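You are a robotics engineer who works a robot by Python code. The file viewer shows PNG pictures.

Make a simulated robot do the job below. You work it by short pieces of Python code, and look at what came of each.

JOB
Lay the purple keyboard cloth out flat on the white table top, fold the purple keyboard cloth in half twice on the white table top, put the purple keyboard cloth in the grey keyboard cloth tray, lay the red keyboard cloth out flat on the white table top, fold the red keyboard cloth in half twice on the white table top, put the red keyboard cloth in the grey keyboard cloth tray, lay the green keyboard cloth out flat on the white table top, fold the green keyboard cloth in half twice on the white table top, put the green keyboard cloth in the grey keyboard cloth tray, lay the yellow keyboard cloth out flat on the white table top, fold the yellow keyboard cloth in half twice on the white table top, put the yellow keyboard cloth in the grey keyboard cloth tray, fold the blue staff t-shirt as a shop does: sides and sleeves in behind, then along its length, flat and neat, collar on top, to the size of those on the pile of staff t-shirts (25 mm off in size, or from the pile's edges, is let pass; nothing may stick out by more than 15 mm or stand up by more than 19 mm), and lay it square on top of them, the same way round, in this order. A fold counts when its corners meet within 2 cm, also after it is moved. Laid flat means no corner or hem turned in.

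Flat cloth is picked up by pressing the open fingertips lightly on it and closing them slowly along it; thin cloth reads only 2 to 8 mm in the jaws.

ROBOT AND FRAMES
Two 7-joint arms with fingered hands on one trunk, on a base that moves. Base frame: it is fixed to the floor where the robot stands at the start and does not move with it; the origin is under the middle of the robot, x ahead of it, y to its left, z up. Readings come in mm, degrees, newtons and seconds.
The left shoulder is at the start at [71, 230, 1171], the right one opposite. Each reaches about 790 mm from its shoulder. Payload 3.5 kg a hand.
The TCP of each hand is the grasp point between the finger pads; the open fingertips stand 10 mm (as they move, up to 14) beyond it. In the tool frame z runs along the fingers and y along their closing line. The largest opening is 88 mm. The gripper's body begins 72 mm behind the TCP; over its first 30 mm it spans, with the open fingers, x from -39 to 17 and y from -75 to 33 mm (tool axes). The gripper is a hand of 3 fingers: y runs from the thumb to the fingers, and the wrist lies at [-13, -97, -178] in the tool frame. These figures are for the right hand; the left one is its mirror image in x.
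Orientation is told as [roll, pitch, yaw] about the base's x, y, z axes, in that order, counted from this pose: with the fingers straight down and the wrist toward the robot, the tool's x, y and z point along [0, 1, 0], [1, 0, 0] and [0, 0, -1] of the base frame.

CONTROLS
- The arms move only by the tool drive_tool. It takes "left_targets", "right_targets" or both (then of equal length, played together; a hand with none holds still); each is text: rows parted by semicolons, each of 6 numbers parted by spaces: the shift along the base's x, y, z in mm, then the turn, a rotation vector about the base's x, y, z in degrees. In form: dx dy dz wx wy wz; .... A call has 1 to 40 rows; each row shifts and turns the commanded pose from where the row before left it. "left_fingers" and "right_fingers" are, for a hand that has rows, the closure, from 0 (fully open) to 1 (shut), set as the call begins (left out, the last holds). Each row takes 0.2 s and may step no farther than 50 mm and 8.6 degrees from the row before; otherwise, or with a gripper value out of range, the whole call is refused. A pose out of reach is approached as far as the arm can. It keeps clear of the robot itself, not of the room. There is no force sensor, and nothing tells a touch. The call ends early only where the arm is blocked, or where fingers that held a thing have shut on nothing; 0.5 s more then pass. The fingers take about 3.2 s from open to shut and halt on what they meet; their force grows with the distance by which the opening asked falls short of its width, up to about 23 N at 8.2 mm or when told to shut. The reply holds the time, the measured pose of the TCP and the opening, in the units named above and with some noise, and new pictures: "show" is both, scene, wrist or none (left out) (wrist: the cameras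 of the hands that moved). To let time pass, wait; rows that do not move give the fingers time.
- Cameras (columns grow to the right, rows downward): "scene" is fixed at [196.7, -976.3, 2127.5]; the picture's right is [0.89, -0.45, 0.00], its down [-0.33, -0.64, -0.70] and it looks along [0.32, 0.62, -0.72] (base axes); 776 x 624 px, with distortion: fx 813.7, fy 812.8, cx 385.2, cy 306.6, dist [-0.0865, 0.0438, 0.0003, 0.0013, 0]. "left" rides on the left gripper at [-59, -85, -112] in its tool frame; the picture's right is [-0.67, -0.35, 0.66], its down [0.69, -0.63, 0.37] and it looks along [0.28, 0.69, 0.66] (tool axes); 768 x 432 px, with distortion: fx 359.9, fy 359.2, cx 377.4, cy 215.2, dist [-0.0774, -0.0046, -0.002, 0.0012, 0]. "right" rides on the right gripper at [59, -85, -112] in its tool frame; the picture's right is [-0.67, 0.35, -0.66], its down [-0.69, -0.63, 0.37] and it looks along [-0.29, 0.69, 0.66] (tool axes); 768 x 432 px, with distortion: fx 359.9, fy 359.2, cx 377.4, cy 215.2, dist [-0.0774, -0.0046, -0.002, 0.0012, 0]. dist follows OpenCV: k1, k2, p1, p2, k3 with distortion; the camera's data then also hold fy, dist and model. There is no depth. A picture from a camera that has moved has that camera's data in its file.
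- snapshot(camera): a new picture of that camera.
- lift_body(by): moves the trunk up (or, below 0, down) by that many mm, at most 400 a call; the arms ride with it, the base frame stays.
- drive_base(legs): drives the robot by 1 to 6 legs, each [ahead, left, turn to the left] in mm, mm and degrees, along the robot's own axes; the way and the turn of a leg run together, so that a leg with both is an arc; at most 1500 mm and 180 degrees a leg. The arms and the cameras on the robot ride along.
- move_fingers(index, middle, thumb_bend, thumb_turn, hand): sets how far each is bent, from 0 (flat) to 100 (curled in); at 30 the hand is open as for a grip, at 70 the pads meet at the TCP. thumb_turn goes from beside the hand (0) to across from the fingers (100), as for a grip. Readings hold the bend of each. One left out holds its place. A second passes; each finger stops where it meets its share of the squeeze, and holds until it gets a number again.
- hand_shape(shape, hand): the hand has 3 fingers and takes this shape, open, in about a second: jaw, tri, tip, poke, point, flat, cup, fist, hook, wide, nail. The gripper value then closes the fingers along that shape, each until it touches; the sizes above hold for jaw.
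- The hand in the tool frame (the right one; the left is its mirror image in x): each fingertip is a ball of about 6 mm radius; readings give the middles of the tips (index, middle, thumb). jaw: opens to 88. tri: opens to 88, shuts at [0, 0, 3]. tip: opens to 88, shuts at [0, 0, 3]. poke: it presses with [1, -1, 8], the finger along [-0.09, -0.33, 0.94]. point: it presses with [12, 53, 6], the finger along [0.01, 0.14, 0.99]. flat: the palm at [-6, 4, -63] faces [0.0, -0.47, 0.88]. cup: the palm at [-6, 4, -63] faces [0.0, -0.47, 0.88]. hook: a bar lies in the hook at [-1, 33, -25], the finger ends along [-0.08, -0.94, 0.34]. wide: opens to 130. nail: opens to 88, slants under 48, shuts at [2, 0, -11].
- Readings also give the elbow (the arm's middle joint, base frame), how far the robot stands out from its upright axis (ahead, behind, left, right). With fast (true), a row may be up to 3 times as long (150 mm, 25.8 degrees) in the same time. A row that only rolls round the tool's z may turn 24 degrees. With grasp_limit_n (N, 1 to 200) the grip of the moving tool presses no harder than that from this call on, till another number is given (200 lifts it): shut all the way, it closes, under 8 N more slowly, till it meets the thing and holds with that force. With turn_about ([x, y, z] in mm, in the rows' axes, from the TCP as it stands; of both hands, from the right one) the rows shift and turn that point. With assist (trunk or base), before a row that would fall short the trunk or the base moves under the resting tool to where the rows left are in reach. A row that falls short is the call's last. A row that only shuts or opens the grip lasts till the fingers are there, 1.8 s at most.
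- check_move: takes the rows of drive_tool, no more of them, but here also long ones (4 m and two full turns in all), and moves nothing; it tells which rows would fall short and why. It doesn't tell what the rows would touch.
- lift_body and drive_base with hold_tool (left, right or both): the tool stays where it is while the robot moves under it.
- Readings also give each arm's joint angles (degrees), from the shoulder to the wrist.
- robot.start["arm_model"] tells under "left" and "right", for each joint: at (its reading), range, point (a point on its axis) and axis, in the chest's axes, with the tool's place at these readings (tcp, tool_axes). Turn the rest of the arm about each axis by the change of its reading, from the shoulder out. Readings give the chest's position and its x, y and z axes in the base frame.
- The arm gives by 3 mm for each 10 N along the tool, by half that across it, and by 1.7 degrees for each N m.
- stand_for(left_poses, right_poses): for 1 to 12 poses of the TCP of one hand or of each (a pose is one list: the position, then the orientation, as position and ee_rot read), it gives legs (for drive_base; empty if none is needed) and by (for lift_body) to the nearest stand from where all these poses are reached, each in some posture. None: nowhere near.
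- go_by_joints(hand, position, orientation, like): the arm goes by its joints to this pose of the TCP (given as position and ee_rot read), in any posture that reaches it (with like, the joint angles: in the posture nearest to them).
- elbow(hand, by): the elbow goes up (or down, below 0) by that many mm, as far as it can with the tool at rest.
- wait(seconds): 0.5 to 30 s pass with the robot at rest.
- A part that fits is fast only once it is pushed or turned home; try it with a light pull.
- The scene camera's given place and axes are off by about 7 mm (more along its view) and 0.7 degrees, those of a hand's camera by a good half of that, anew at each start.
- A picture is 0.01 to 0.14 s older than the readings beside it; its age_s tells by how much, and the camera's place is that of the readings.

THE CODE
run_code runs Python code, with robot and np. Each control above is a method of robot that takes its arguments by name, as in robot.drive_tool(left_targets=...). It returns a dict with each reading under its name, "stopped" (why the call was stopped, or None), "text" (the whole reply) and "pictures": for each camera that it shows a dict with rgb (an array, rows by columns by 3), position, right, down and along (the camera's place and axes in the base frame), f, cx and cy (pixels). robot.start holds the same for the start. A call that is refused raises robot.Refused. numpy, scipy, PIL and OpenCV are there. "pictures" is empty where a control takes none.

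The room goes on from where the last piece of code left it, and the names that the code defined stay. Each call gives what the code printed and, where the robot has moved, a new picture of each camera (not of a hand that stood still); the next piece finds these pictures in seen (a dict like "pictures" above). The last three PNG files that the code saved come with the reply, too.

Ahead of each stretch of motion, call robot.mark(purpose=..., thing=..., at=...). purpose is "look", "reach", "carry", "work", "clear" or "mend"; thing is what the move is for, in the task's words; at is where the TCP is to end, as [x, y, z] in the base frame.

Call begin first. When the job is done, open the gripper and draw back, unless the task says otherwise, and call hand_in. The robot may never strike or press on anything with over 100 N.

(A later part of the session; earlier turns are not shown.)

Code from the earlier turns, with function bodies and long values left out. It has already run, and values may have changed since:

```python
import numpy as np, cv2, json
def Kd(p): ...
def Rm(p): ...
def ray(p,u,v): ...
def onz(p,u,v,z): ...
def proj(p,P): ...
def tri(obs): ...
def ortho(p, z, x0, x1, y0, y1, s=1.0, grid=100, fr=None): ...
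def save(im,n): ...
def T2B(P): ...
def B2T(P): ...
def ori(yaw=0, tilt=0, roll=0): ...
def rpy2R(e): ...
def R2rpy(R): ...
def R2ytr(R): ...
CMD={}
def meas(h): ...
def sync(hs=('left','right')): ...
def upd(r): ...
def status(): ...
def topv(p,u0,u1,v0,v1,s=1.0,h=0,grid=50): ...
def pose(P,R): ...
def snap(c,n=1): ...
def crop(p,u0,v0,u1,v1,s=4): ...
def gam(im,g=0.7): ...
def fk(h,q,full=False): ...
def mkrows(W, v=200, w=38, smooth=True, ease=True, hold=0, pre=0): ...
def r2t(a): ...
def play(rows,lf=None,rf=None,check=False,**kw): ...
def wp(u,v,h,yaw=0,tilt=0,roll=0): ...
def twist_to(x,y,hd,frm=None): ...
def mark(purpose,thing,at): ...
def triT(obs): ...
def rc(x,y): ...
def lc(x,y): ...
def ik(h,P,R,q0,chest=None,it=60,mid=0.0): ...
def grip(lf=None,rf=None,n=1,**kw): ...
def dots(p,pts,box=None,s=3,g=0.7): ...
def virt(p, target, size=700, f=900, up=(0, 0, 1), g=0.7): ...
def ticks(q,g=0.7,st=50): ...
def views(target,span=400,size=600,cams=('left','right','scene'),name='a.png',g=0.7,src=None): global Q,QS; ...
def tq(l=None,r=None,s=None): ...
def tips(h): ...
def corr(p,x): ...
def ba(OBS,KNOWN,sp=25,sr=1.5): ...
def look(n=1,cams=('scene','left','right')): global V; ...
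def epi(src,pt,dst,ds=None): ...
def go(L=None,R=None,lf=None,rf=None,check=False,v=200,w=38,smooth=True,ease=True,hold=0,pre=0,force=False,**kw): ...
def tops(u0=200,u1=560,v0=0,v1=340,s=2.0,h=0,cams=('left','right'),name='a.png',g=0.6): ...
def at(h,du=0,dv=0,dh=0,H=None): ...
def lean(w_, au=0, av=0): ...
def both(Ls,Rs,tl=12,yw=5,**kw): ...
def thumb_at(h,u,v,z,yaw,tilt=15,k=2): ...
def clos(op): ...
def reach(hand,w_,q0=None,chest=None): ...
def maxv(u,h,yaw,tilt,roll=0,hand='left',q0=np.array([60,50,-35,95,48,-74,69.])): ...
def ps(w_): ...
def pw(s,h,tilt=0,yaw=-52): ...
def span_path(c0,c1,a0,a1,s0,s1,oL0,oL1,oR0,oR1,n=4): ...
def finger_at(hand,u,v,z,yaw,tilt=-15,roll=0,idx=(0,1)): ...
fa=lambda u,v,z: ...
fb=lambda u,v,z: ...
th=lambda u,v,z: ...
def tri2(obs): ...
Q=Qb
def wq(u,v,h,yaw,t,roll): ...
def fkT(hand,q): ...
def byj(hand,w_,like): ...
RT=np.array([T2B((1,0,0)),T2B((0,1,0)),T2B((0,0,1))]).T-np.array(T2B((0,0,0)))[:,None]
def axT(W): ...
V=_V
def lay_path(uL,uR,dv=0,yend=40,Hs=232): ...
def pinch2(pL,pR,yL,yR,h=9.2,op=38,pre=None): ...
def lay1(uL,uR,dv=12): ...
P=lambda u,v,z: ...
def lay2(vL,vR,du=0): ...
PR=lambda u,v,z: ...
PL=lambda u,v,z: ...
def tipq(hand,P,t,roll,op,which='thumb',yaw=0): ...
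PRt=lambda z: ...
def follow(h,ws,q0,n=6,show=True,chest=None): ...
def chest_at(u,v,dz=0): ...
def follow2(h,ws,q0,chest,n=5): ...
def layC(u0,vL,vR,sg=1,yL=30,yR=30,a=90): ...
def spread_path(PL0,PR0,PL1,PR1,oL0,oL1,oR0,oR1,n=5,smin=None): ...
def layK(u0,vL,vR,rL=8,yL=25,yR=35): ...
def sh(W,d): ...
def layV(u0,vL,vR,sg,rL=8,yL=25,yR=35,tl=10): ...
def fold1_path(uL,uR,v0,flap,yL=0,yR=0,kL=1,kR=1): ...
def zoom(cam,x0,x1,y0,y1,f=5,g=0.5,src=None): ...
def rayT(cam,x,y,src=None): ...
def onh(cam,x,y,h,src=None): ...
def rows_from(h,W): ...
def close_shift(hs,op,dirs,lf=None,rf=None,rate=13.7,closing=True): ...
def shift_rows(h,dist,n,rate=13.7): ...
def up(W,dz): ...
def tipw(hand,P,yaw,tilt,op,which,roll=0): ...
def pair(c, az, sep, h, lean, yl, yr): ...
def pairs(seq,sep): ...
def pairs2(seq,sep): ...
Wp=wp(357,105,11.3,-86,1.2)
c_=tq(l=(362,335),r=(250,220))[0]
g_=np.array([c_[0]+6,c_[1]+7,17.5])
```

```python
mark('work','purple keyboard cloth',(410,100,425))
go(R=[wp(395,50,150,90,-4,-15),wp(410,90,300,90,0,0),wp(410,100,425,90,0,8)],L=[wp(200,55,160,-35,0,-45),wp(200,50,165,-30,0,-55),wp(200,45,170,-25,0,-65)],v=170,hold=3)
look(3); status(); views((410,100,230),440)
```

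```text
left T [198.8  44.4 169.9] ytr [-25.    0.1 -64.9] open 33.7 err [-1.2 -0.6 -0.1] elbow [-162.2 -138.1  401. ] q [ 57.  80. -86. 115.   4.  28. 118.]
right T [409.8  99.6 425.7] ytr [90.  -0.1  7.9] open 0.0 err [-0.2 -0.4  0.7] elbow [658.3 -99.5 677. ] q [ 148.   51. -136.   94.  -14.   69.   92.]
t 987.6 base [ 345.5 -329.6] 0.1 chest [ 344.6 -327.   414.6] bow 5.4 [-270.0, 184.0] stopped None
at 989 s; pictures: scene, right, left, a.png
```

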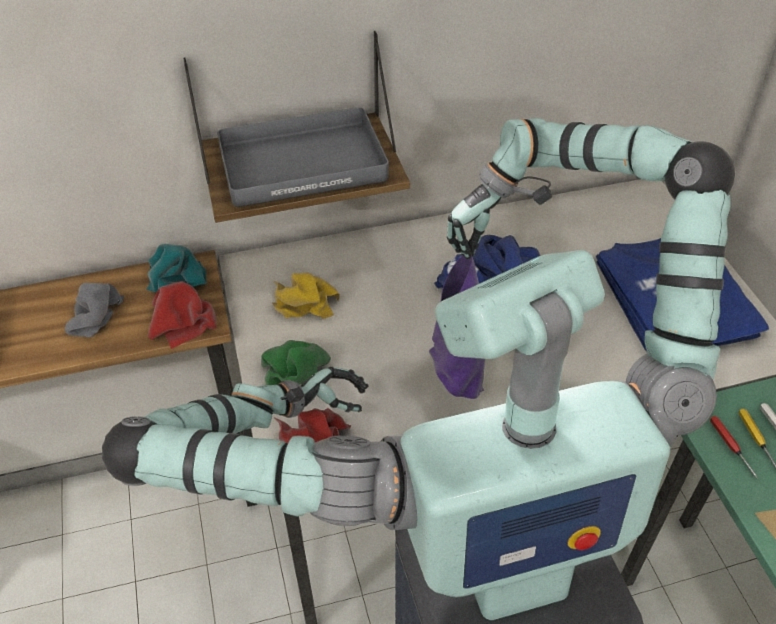

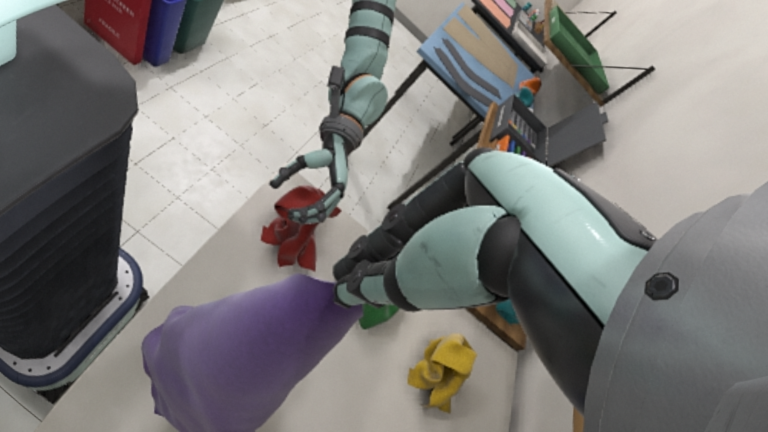

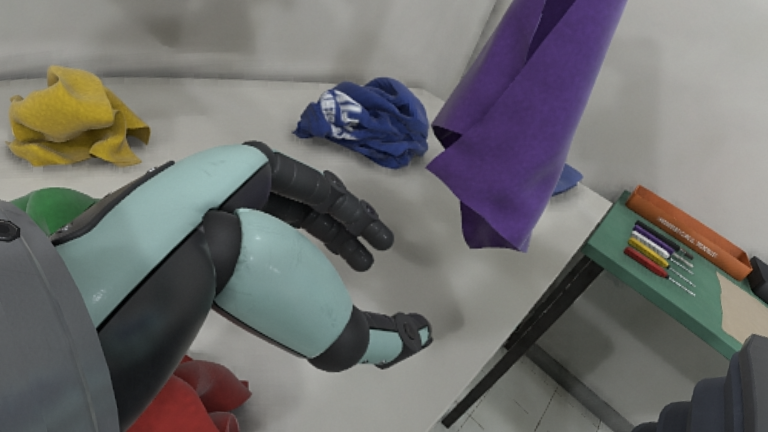

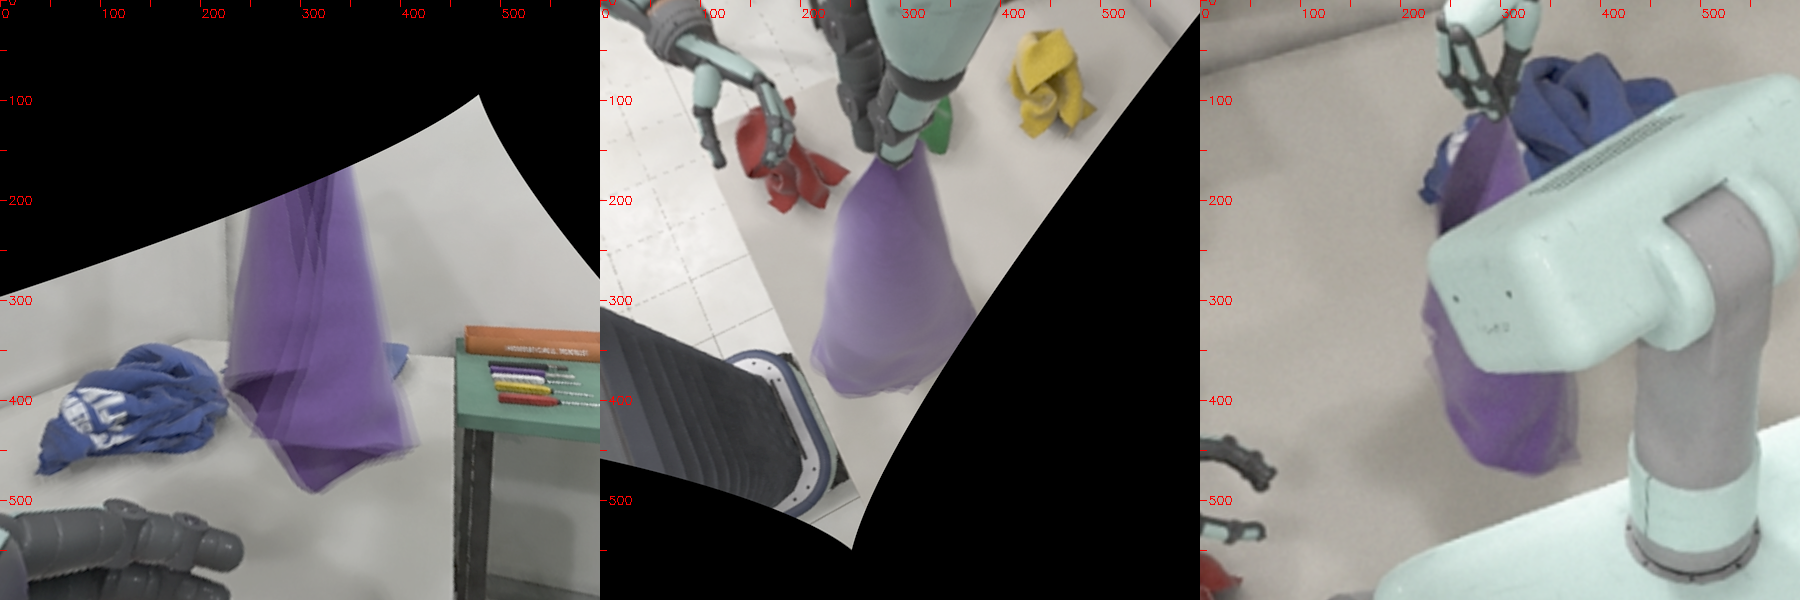

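```python
upd(robot.wait(seconds=1.5))
look(2); views((370,100,150),200)
```

```text
at 993 s; pictures: scene, a.png
```

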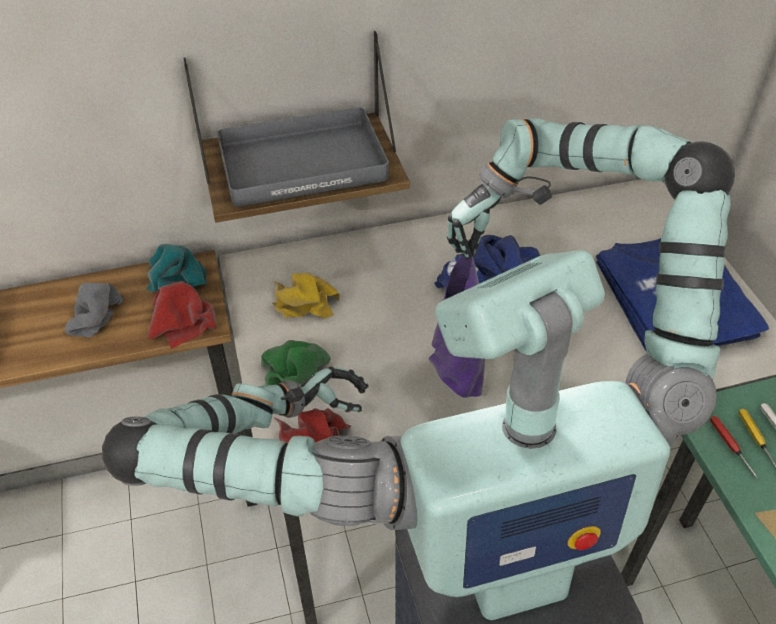

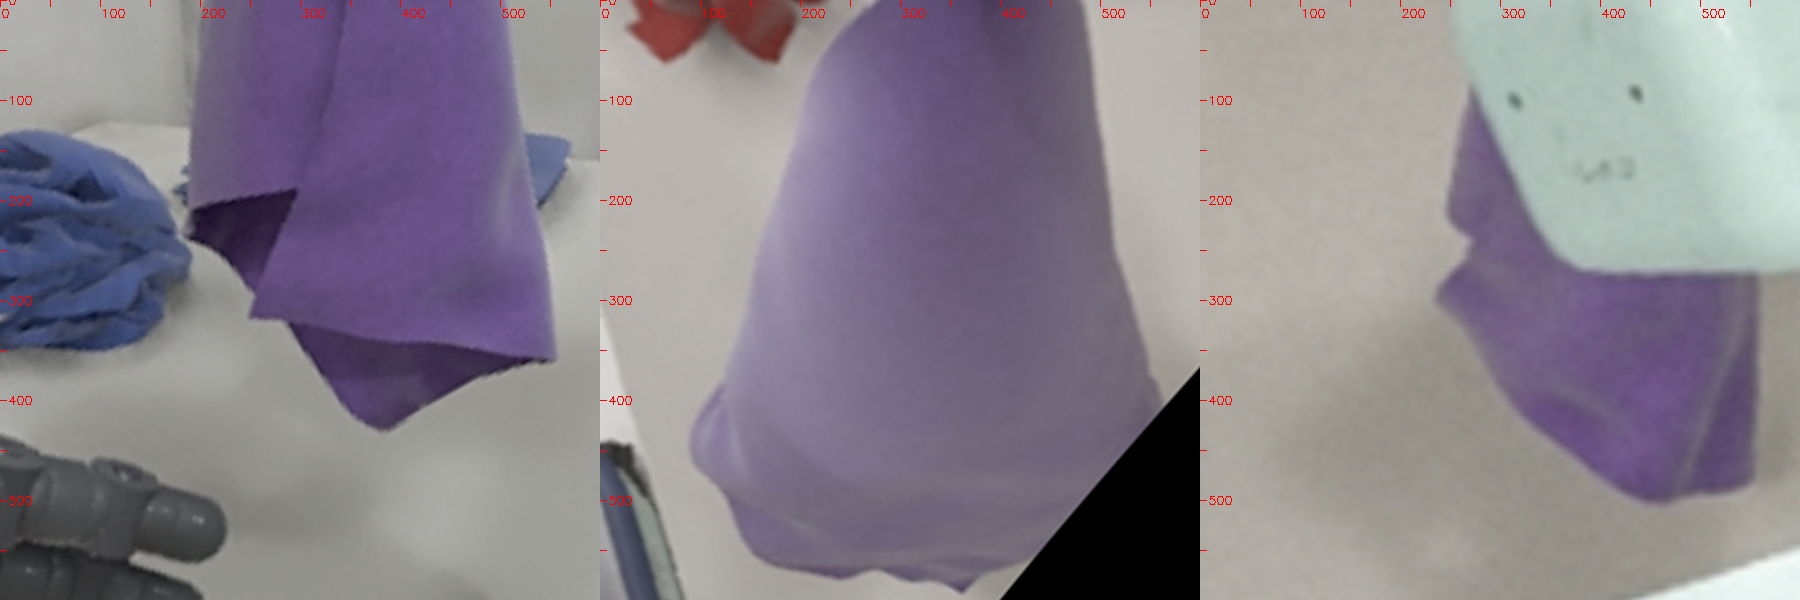

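```python
Bc=tq(l=(250,318),s=(238,298)); print(Bc); print(tq(l=(552,360),s=(455,502))); print(tq(l=(190,208),s=(247,210)))
o,d_=rayT('left',*(0,0)); 
for nm,px in[('hem',(330,328)),('hem2',(430,342)),('edge',(298,188))]:
    o=B2T(Q['left']['position']); print(nm,[B2T(onz(Q['left'],*px,T2B([0,0,h])[2])).round(0) for h in (120,135,150,180)])
```

```text
(array([351.3, 109.7, 149.2]), [0.6, 0.6])
(array([392.6,  17.9, 130.5]), [1.0, 1.0])
(array([358.9, 128.2, 178.4]), [6.2, 6.2])
hem [array([415., 104., 120.]), array([384.,  94., 135.]), array([352.,  83., 150.]), array([289.,  62., 180.])]
hem2 [array([416.,  65., 120.]), array([384.,  58., 135.]), array([353.,  52., 150.]), array([289.,  38., 180.])]
edge [array([595., 184., 120.]), array([545., 166., 135.]), array([496., 148., 150.]), array([398., 111., 180.])]
at 993 s; pictures: none, as the robot has not moved
```

```python
mark('reach','purple keyboard cloth',(358,14,162))
rowsR=np.tile(np.r_[RT@np.array([0,-60,0])/5,0,0,5.],(5,1))
rows=mkrows({'left':[wp(260,70,170,-45,0,-78),wp(318,72,166,-55,0,-85)]},v=130,w=38,hold=2)
n=len(rows['left']); rows['right']=np.vstack([rowsR,np.zeros((n-5,6))])
print(play(rows,check=True)['text'][:60]); play(rows,clos(34),None)
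upd(robot.wait(seconds=1.0)); look(2); status(); views((352,24,152),140)
```

```text
every row is in reach
every row is in reach
left fingertips at the last pose, as n
left T [317.5  71.3 166. ] ytr [-54.8  -0.1 -85.1] open 33.7 err [-0.5 -0.7  0. ] elbow [-26.3 -15.7 332. ] q [ 69.  44. -93.  76. -13.  72. 121.]
right T [410.6  40.2 425.5] ytr [115.   -0.1   8. ] open 0.0 err [0.6 0.2 0.5] elbow [679.  -91.1 662. ] q [ 143.   56. -122.   99.  -27.   82.   79.]
t 996.3 base [ 345.5 -329.6] 0.1 chest [ 345.3 -326.3  414.4] bow 5.4 [-270.0, 184.0] stopped None
at 997 s; pictures: scene, right, left, a.png
```

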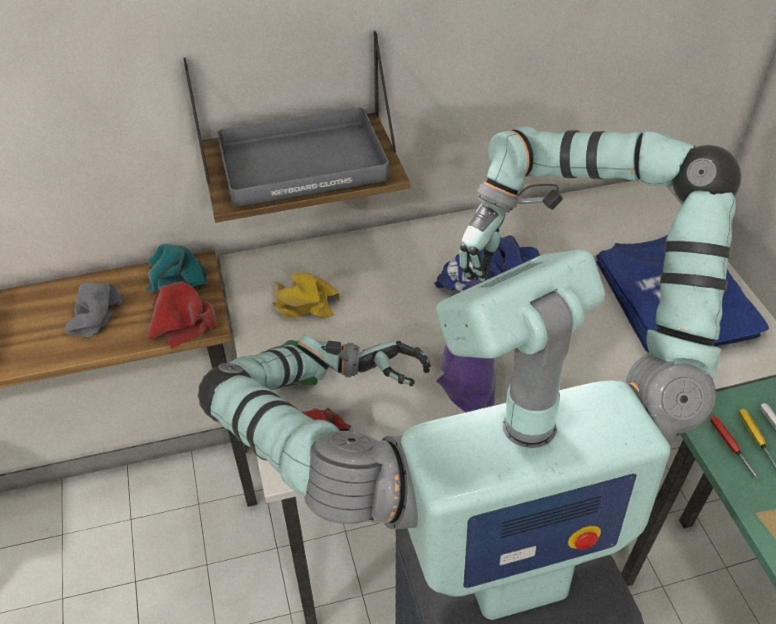

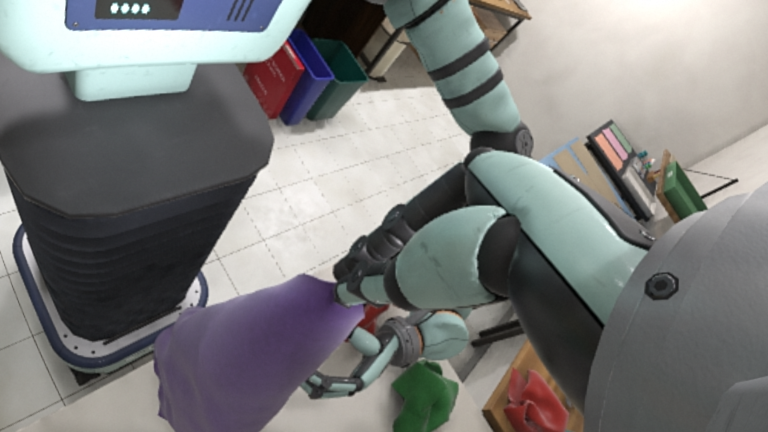

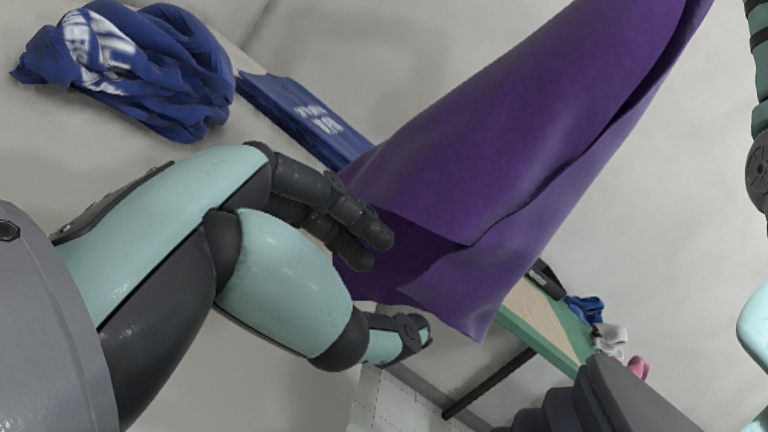

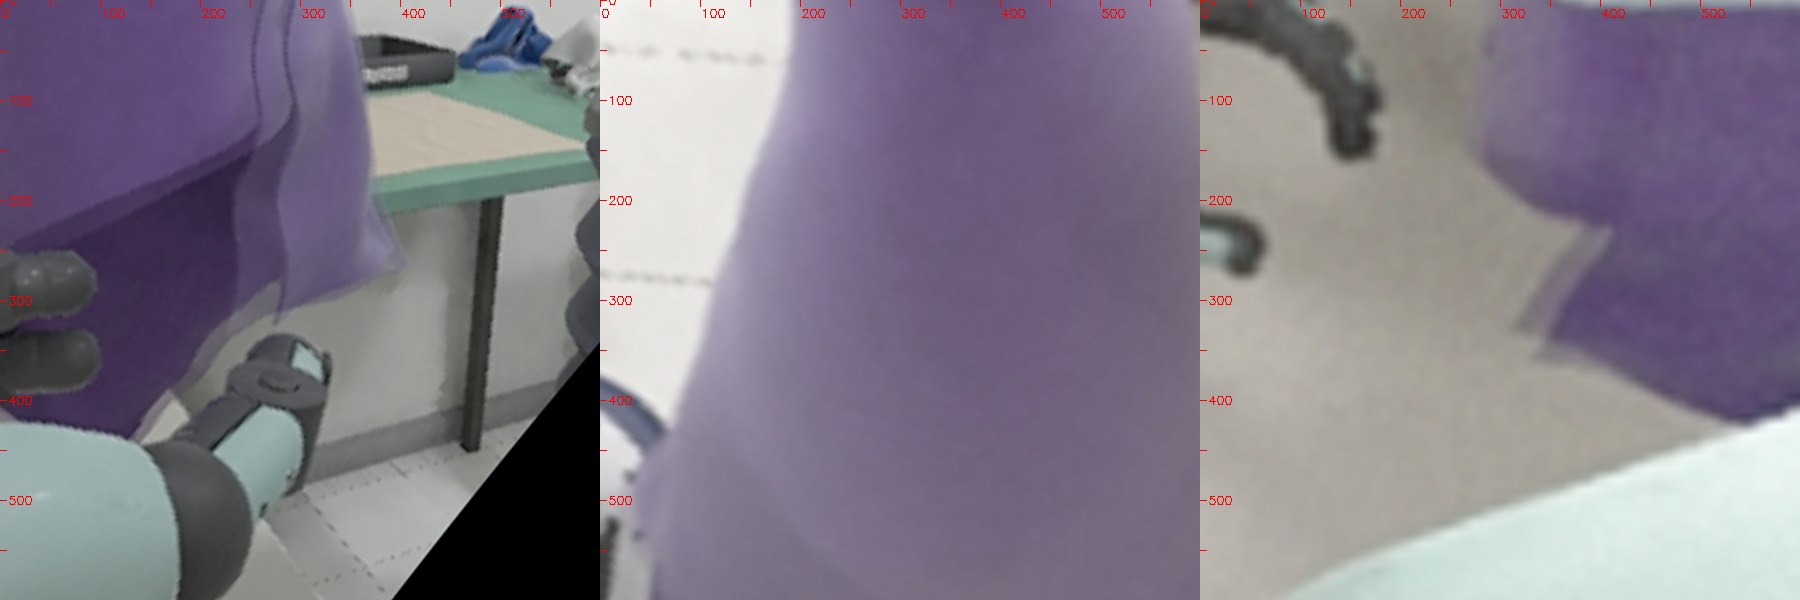

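```python
status()
look(1)
views((352,24,152),140)
```

```text
left T [317.5  71.3 166. ] ytr [-54.8  -0.1 -85.1] open 33.7 err [-0.5 -0.7  0. ] elbow [-26.3 -15.7 332. ] q [ 69.  44. -93.  76. -13.  72. 121.]
right T [410.6  40.2 425.5] ytr [115.   -0.1   8. ] open 0.0 err [0.6 0.2 0.5] elbow [679.  -91.1 662. ] q [ 143.   56. -122.   99.  -27.   82.   79.]
t 996.3 base [ 345.5 -329.6] 0.1 chest [ 345.3 -326.3  414.4] bow 5.4 [-270.0, 184.0] stopped None
at 1000 s; pictures: a.png
```

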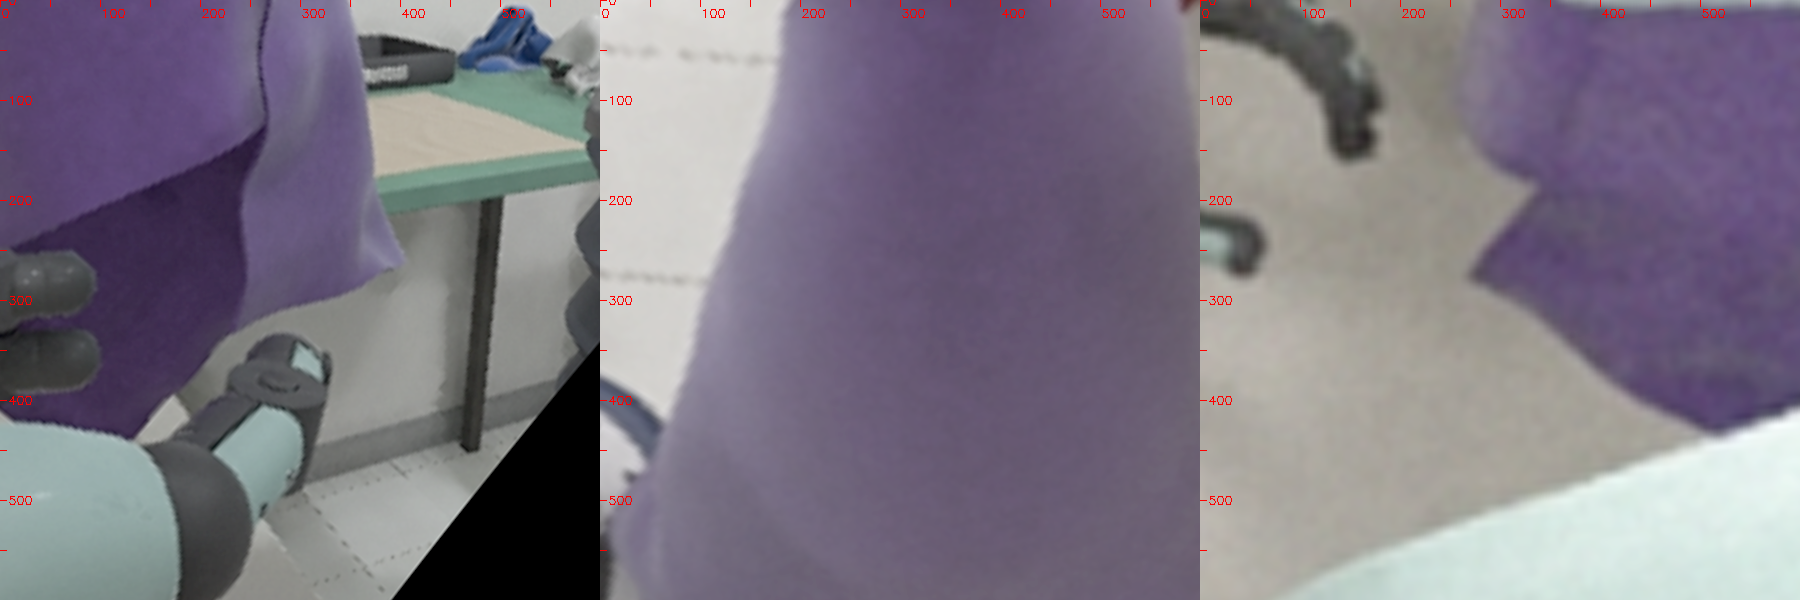

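```python
r=upd(robot.wait(seconds=3))
look(1)
views((352,24,152),140)
save(np.hstack([V['left']['rgb'],V['right']['rgb']]),'b.png')
save(V['scene']['rgb'],'c.png')
```

```text
at 1004 s; pictures: scene, a.png, b.png, c.png
```

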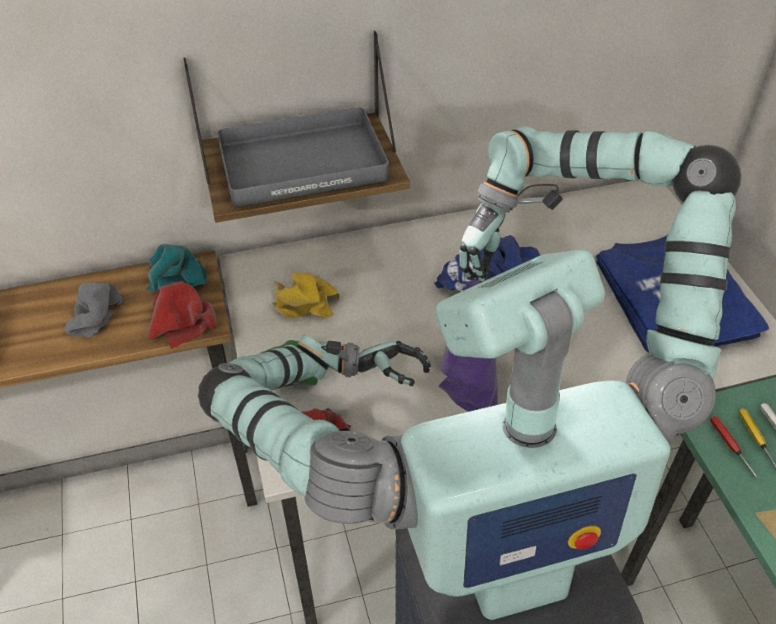

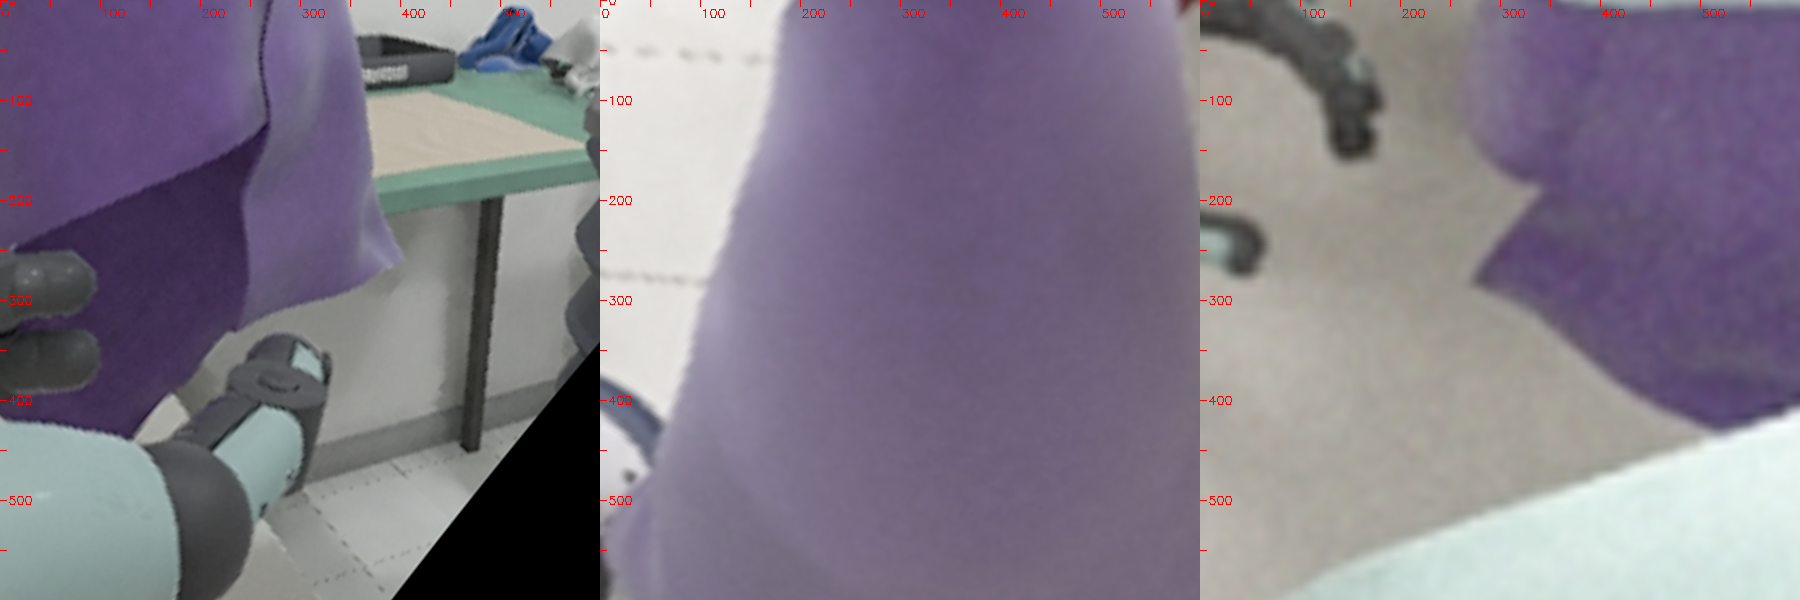

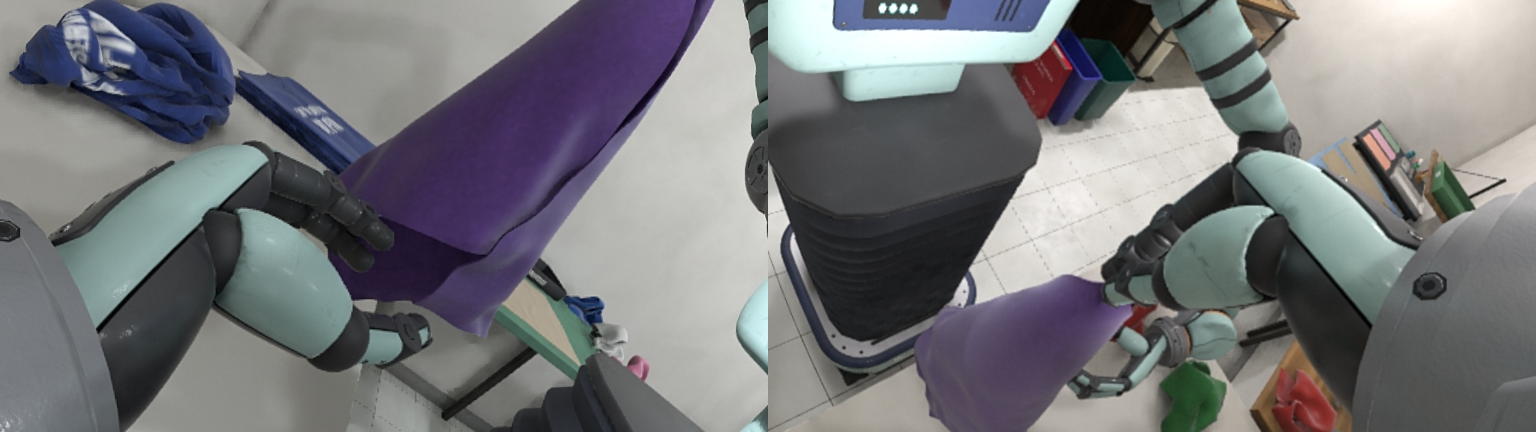

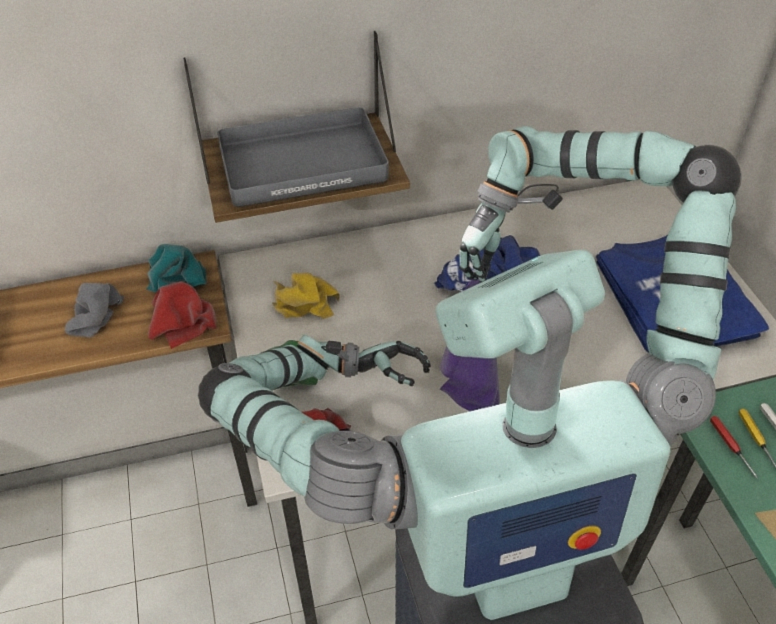

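```python
print(tq(l=(235,333),s=(272,282)))
print(tq(l=(403,265),s=(272,282)))
print(tq(l=(265,125),s=(335,185)))
print(tq(l=(240,215),s=(335,185)))
print(tq(l=(235,333),r=(5,540)))
views((365,10,165),100,cams=('left','scene'),size=800)
```

```text
(array([351.6,  38.8, 145.2]), [2.4, 2.4])
(array([337.5,  12.4, 168.9]), [7.2, 7.2])
(array([361.9,  26.3, 190.3]), [1.7, 1.7])
(array([364.7,  35.2, 172.3]), [2.4, 2.4])
(array([415.2, -14.9, 116.4]), [28.7, 28.7])
at 1004 s; pictures: a.png
```

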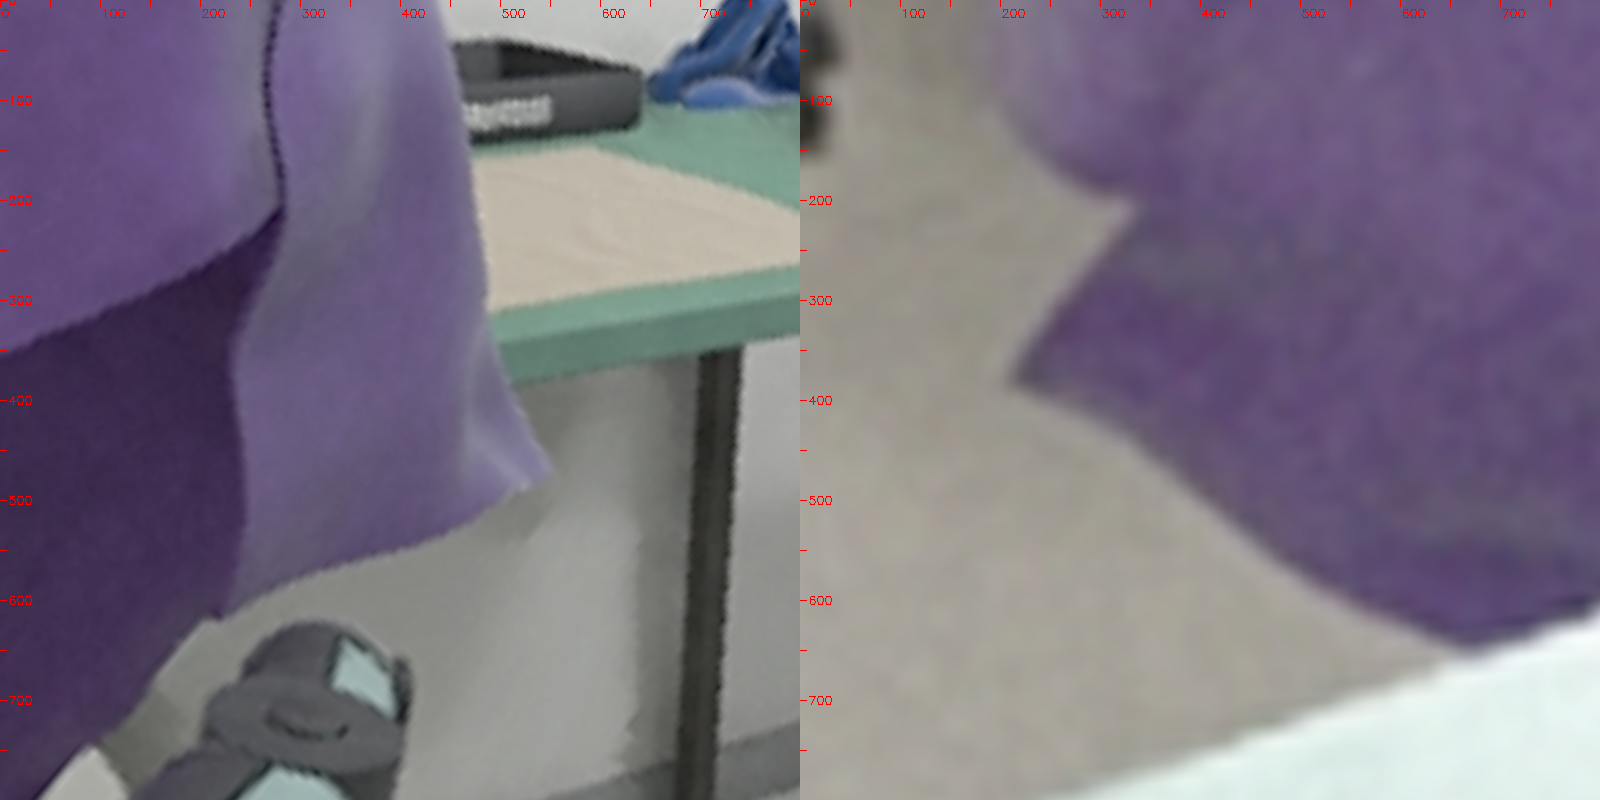

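```python
print(tq(l=(220,620),s=(205,385)))
print(tq(l=(550,475),s=(670,655)))
print(tq(l=(430,535),s=(480,560)))
print(tq(l=(300,575),s=(330,440)))
print(tq(l=(235,360),s=(335,210)))
print(tq(l=(280,205),s=(335,200)))
print(tips('left'))
print(B2T(V['left']['position']))
```

```text
(array([350.9,  38.6, 145.5]), [2.8, 2.8])
(array([386.2, -25.4, 142. ]), [1.6, 1.6])
(array([372.3,   0.5, 141.2]), [1.0, 1.0])
(array([361.9,  24.2, 144.2]), [1.8, 1.8])
(array([365.5,  32.9, 174.4]), [1.2, 1.2])
(array([363. ,  25.4, 190.9]), [1.6, 1.6])
[[337.8  81.9 170.3]
 [337.8  82.9 155.6]
 [298.4  55.3 164.6]]
[182.9 108.9 236.7]
at 1004 s; pictures: none, as the robot has not moved
```

```python
W=wp(361,23,156,-55,0,-85)
mark('reach','purple keyboard cloth',W)
go(L=[wp(338,55,158,-55,0,-85),W],v=80)
look(1); views((360,24,156),100,cams=('left','scene'),size=800); print(tips('left'))
```

```text
[[380.7  32.6 160.7]
 [380.7  33.7 146. ]
 [341.3   6.  155. ]]
at 1006 s; pictures: scene, left, a.png
```

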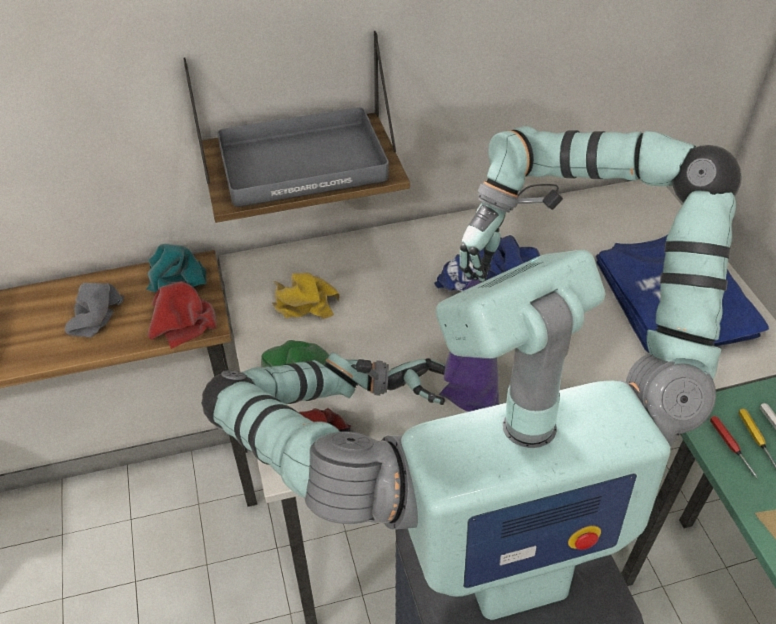

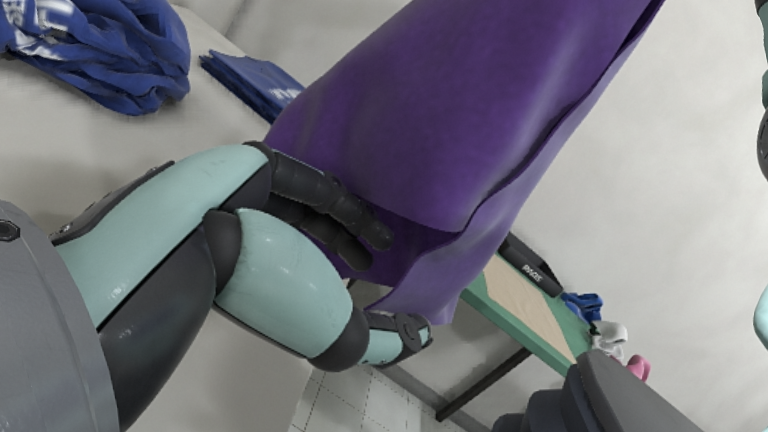

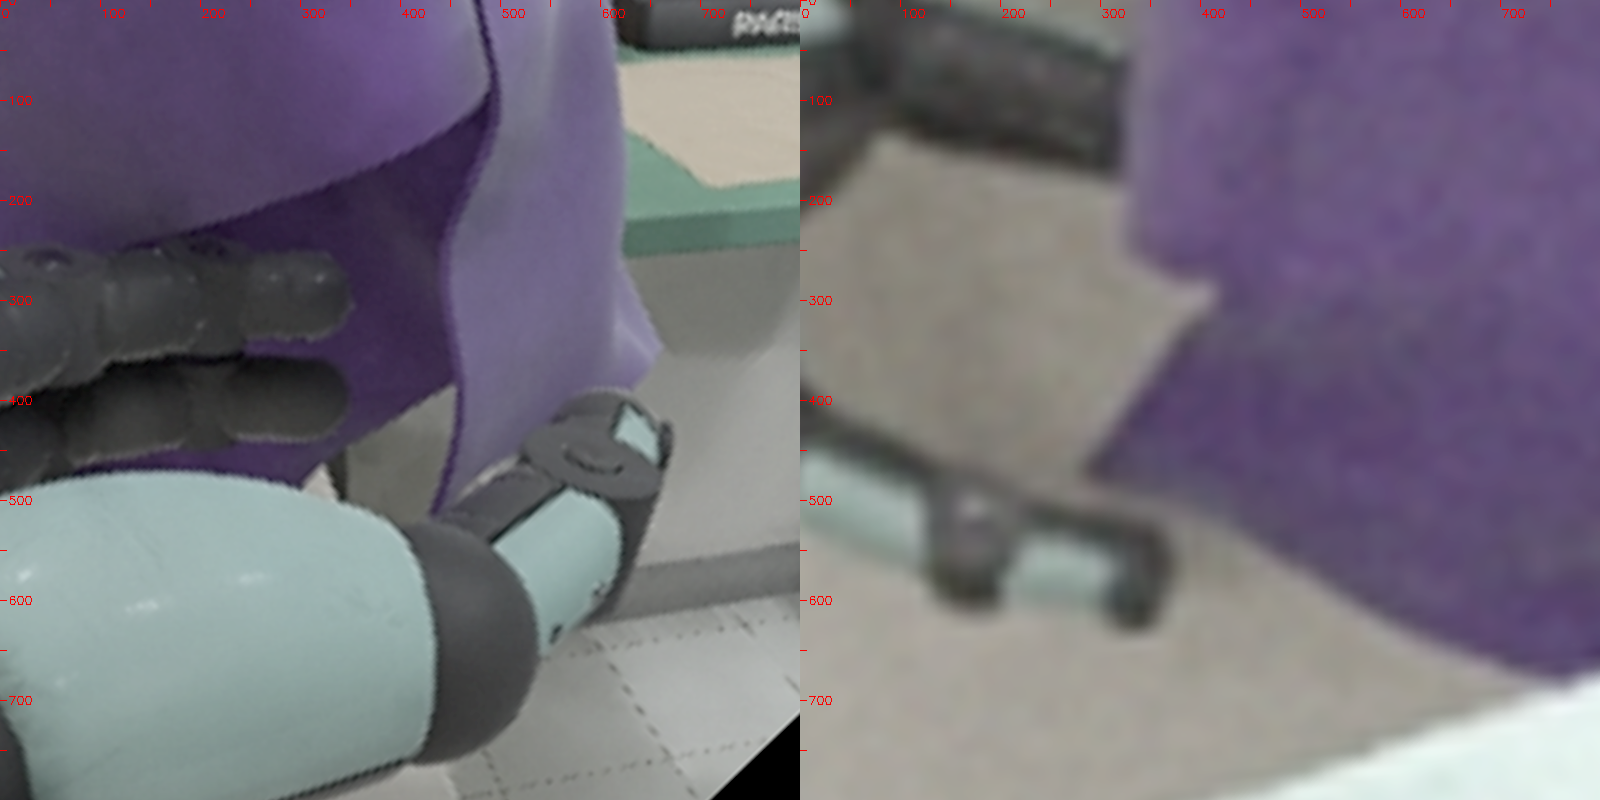

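```python
grip(lf=1.0)
look(1); views((360,24,156),100,cams=('left','scene'),size=800); status()
PL0=B2T(CMD['left'][0]); PR0=B2T(CMD['right'][0]); print(PL0,PR0,np.linalg.norm(PL0-PR0))
```

```text
left T [360.9  22.1 156. ] ytr [-54.8  -0.1 -85.1] open 0.0 err [-0.1 -0.9  0. ] elbow [-24.3 -20.4 318. ] q [ 66.  42. -93.  87.  -9.  58. 123.]
right T [410.7  40.2 425.5] ytr [115.   -0.1   8. ] open 0.0 err [0.7 0.2 0.5] elbow [678.  -91.3 662. ] q [ 143.   56. -122.   99.  -27.   82.   79.]
t 1008.4 base [ 345.5 -329.6] 0.1 chest [ 345.5 -326.5  414.4] bow 5.4 [-270.0, 184.0] stopped None
[361.  23. 156.] [410.  40. 425.] 273.95437576355636
at 1009 s; pictures: scene, left, a.png
```

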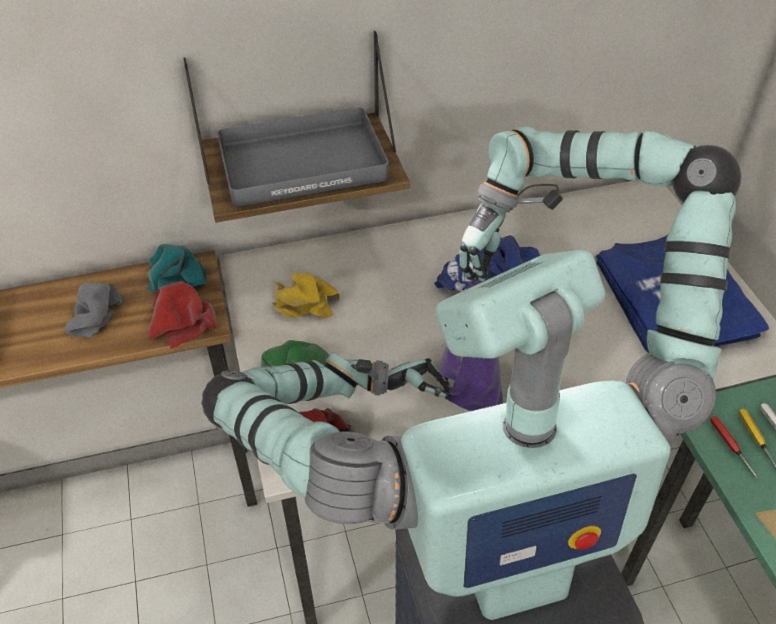

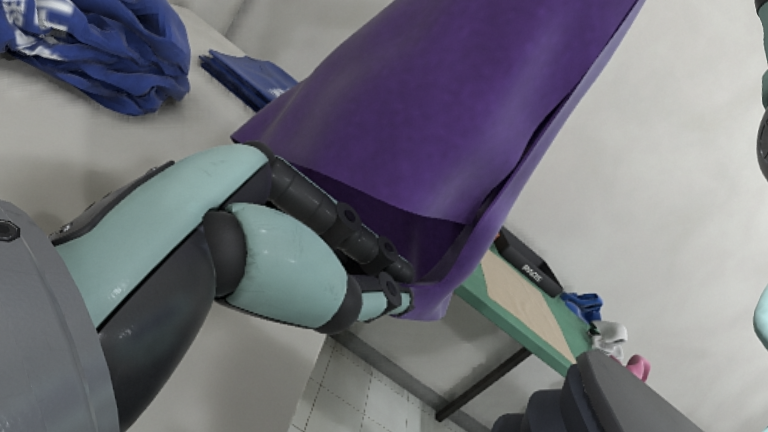

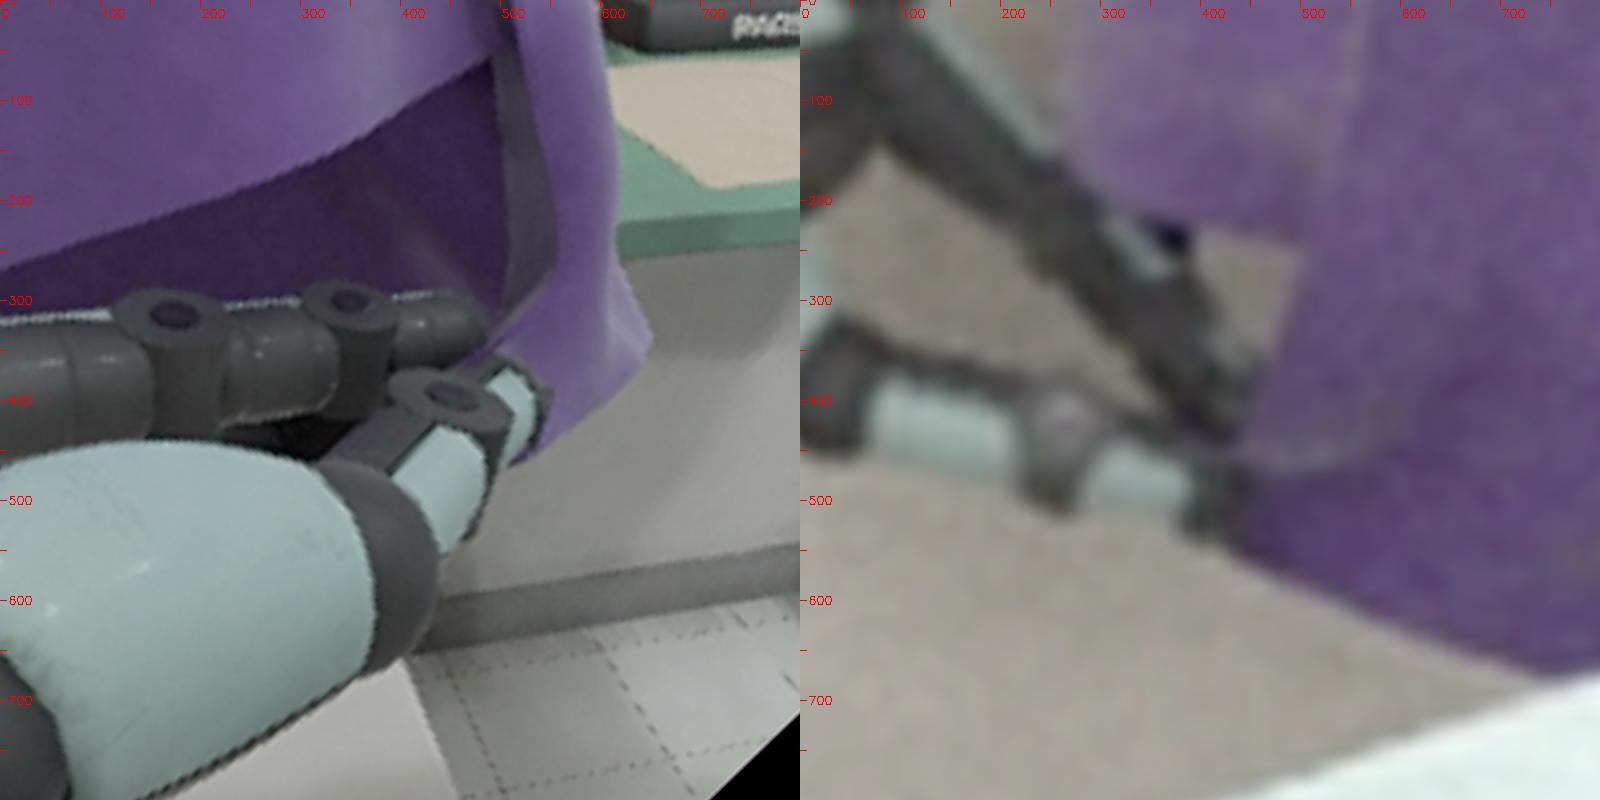

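```python
L,R=spread_path(PL0,PR0,(228,285,295),(492,285,295),(-55,0,-85),(0,10,-18),(115,0,8),(0,10,18),n=5,smin=258)
for a,b in zip(L,R): print(B2T(a[0]).round(),B2T(b[0]).round())
if go(L=L,R=R,check=True):
    mark('work','purple keyboard cloth',L[-1])
    go(L=L,R=R,v=160,hold=2)
    look(1); status()
```

```text
[323.  75. 176.] [437.  89. 407.]
[289. 127. 197.] [462. 139. 388.]
[261. 179. 225.] [480. 188. 361.]
[241. 232. 259.] [489. 237. 329.]
[228. 285. 295.] [492. 285. 295.]
17 rows: right hand would fall short: row 16, 17 (row 16: joint 3, 7 at its end (1 is at the shoulder); short by 17.0 mm and 8.0 degrees; another posture of the arm reaches the last pose; with assist the robot looks for a place from which the rows are in reach)
at 1009 s; pictures: scene
```

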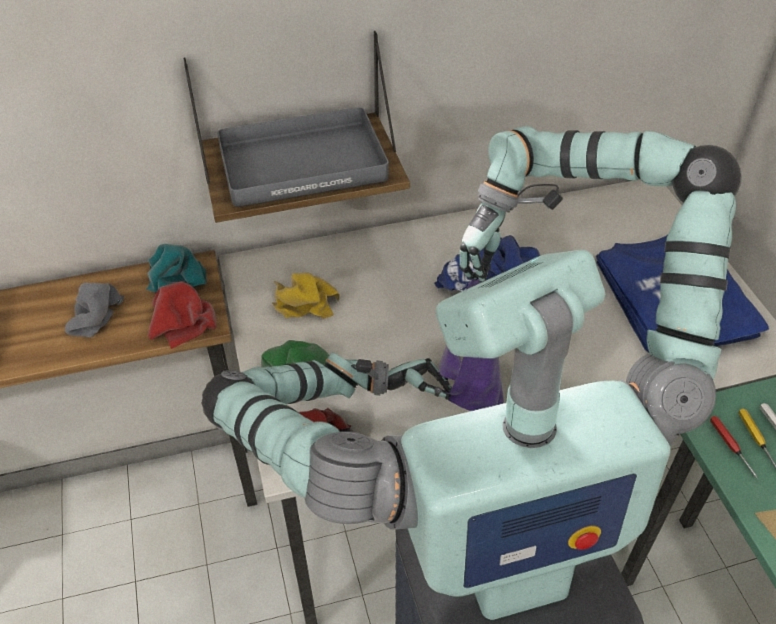

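```python
for y in (8,12,16,20,25):
    L,R=spread_path(PL0,PR0,(228,285,295),(492,285,295),(-55,0,-85),(-y,10,-18),(115,0,8),(y,10,18),n=5,smin=258)
    print(y,end=' ')
    if go(L=L,R=R,check=True): break
mark('work','purple keyboard cloth',L[-1])
go(L=L,R=R,v=160,hold=2)
look(1); status()
```

```text
8 16 rows: every row is in reach
left T [227.6 284.6 294.7] ytr [ -8.   10.2 -17.9] open 0.0 err [-0.4 -0.4 -0.3] elbow [ 45.8 -38.4 620. ] q [ 133.   45. -146.   95.    8.   -4.  164.]
right T [492.2 285.  295.7] ytr [ 8.   9.8 17.8] open 0.0 err [ 0.2 -0.   0.7] elbow [668.  -43.3 616. ] q [ 132.   49. -146.   95.   16.   -2.  151.]
t 1013.2 base [ 345.5 -329.6] 0.1 chest [ 345.8 -325.7  413.3] bow 5.5 [-270.0, 184.0] stopped None
at 1014 s; pictures: scene, right, left
```

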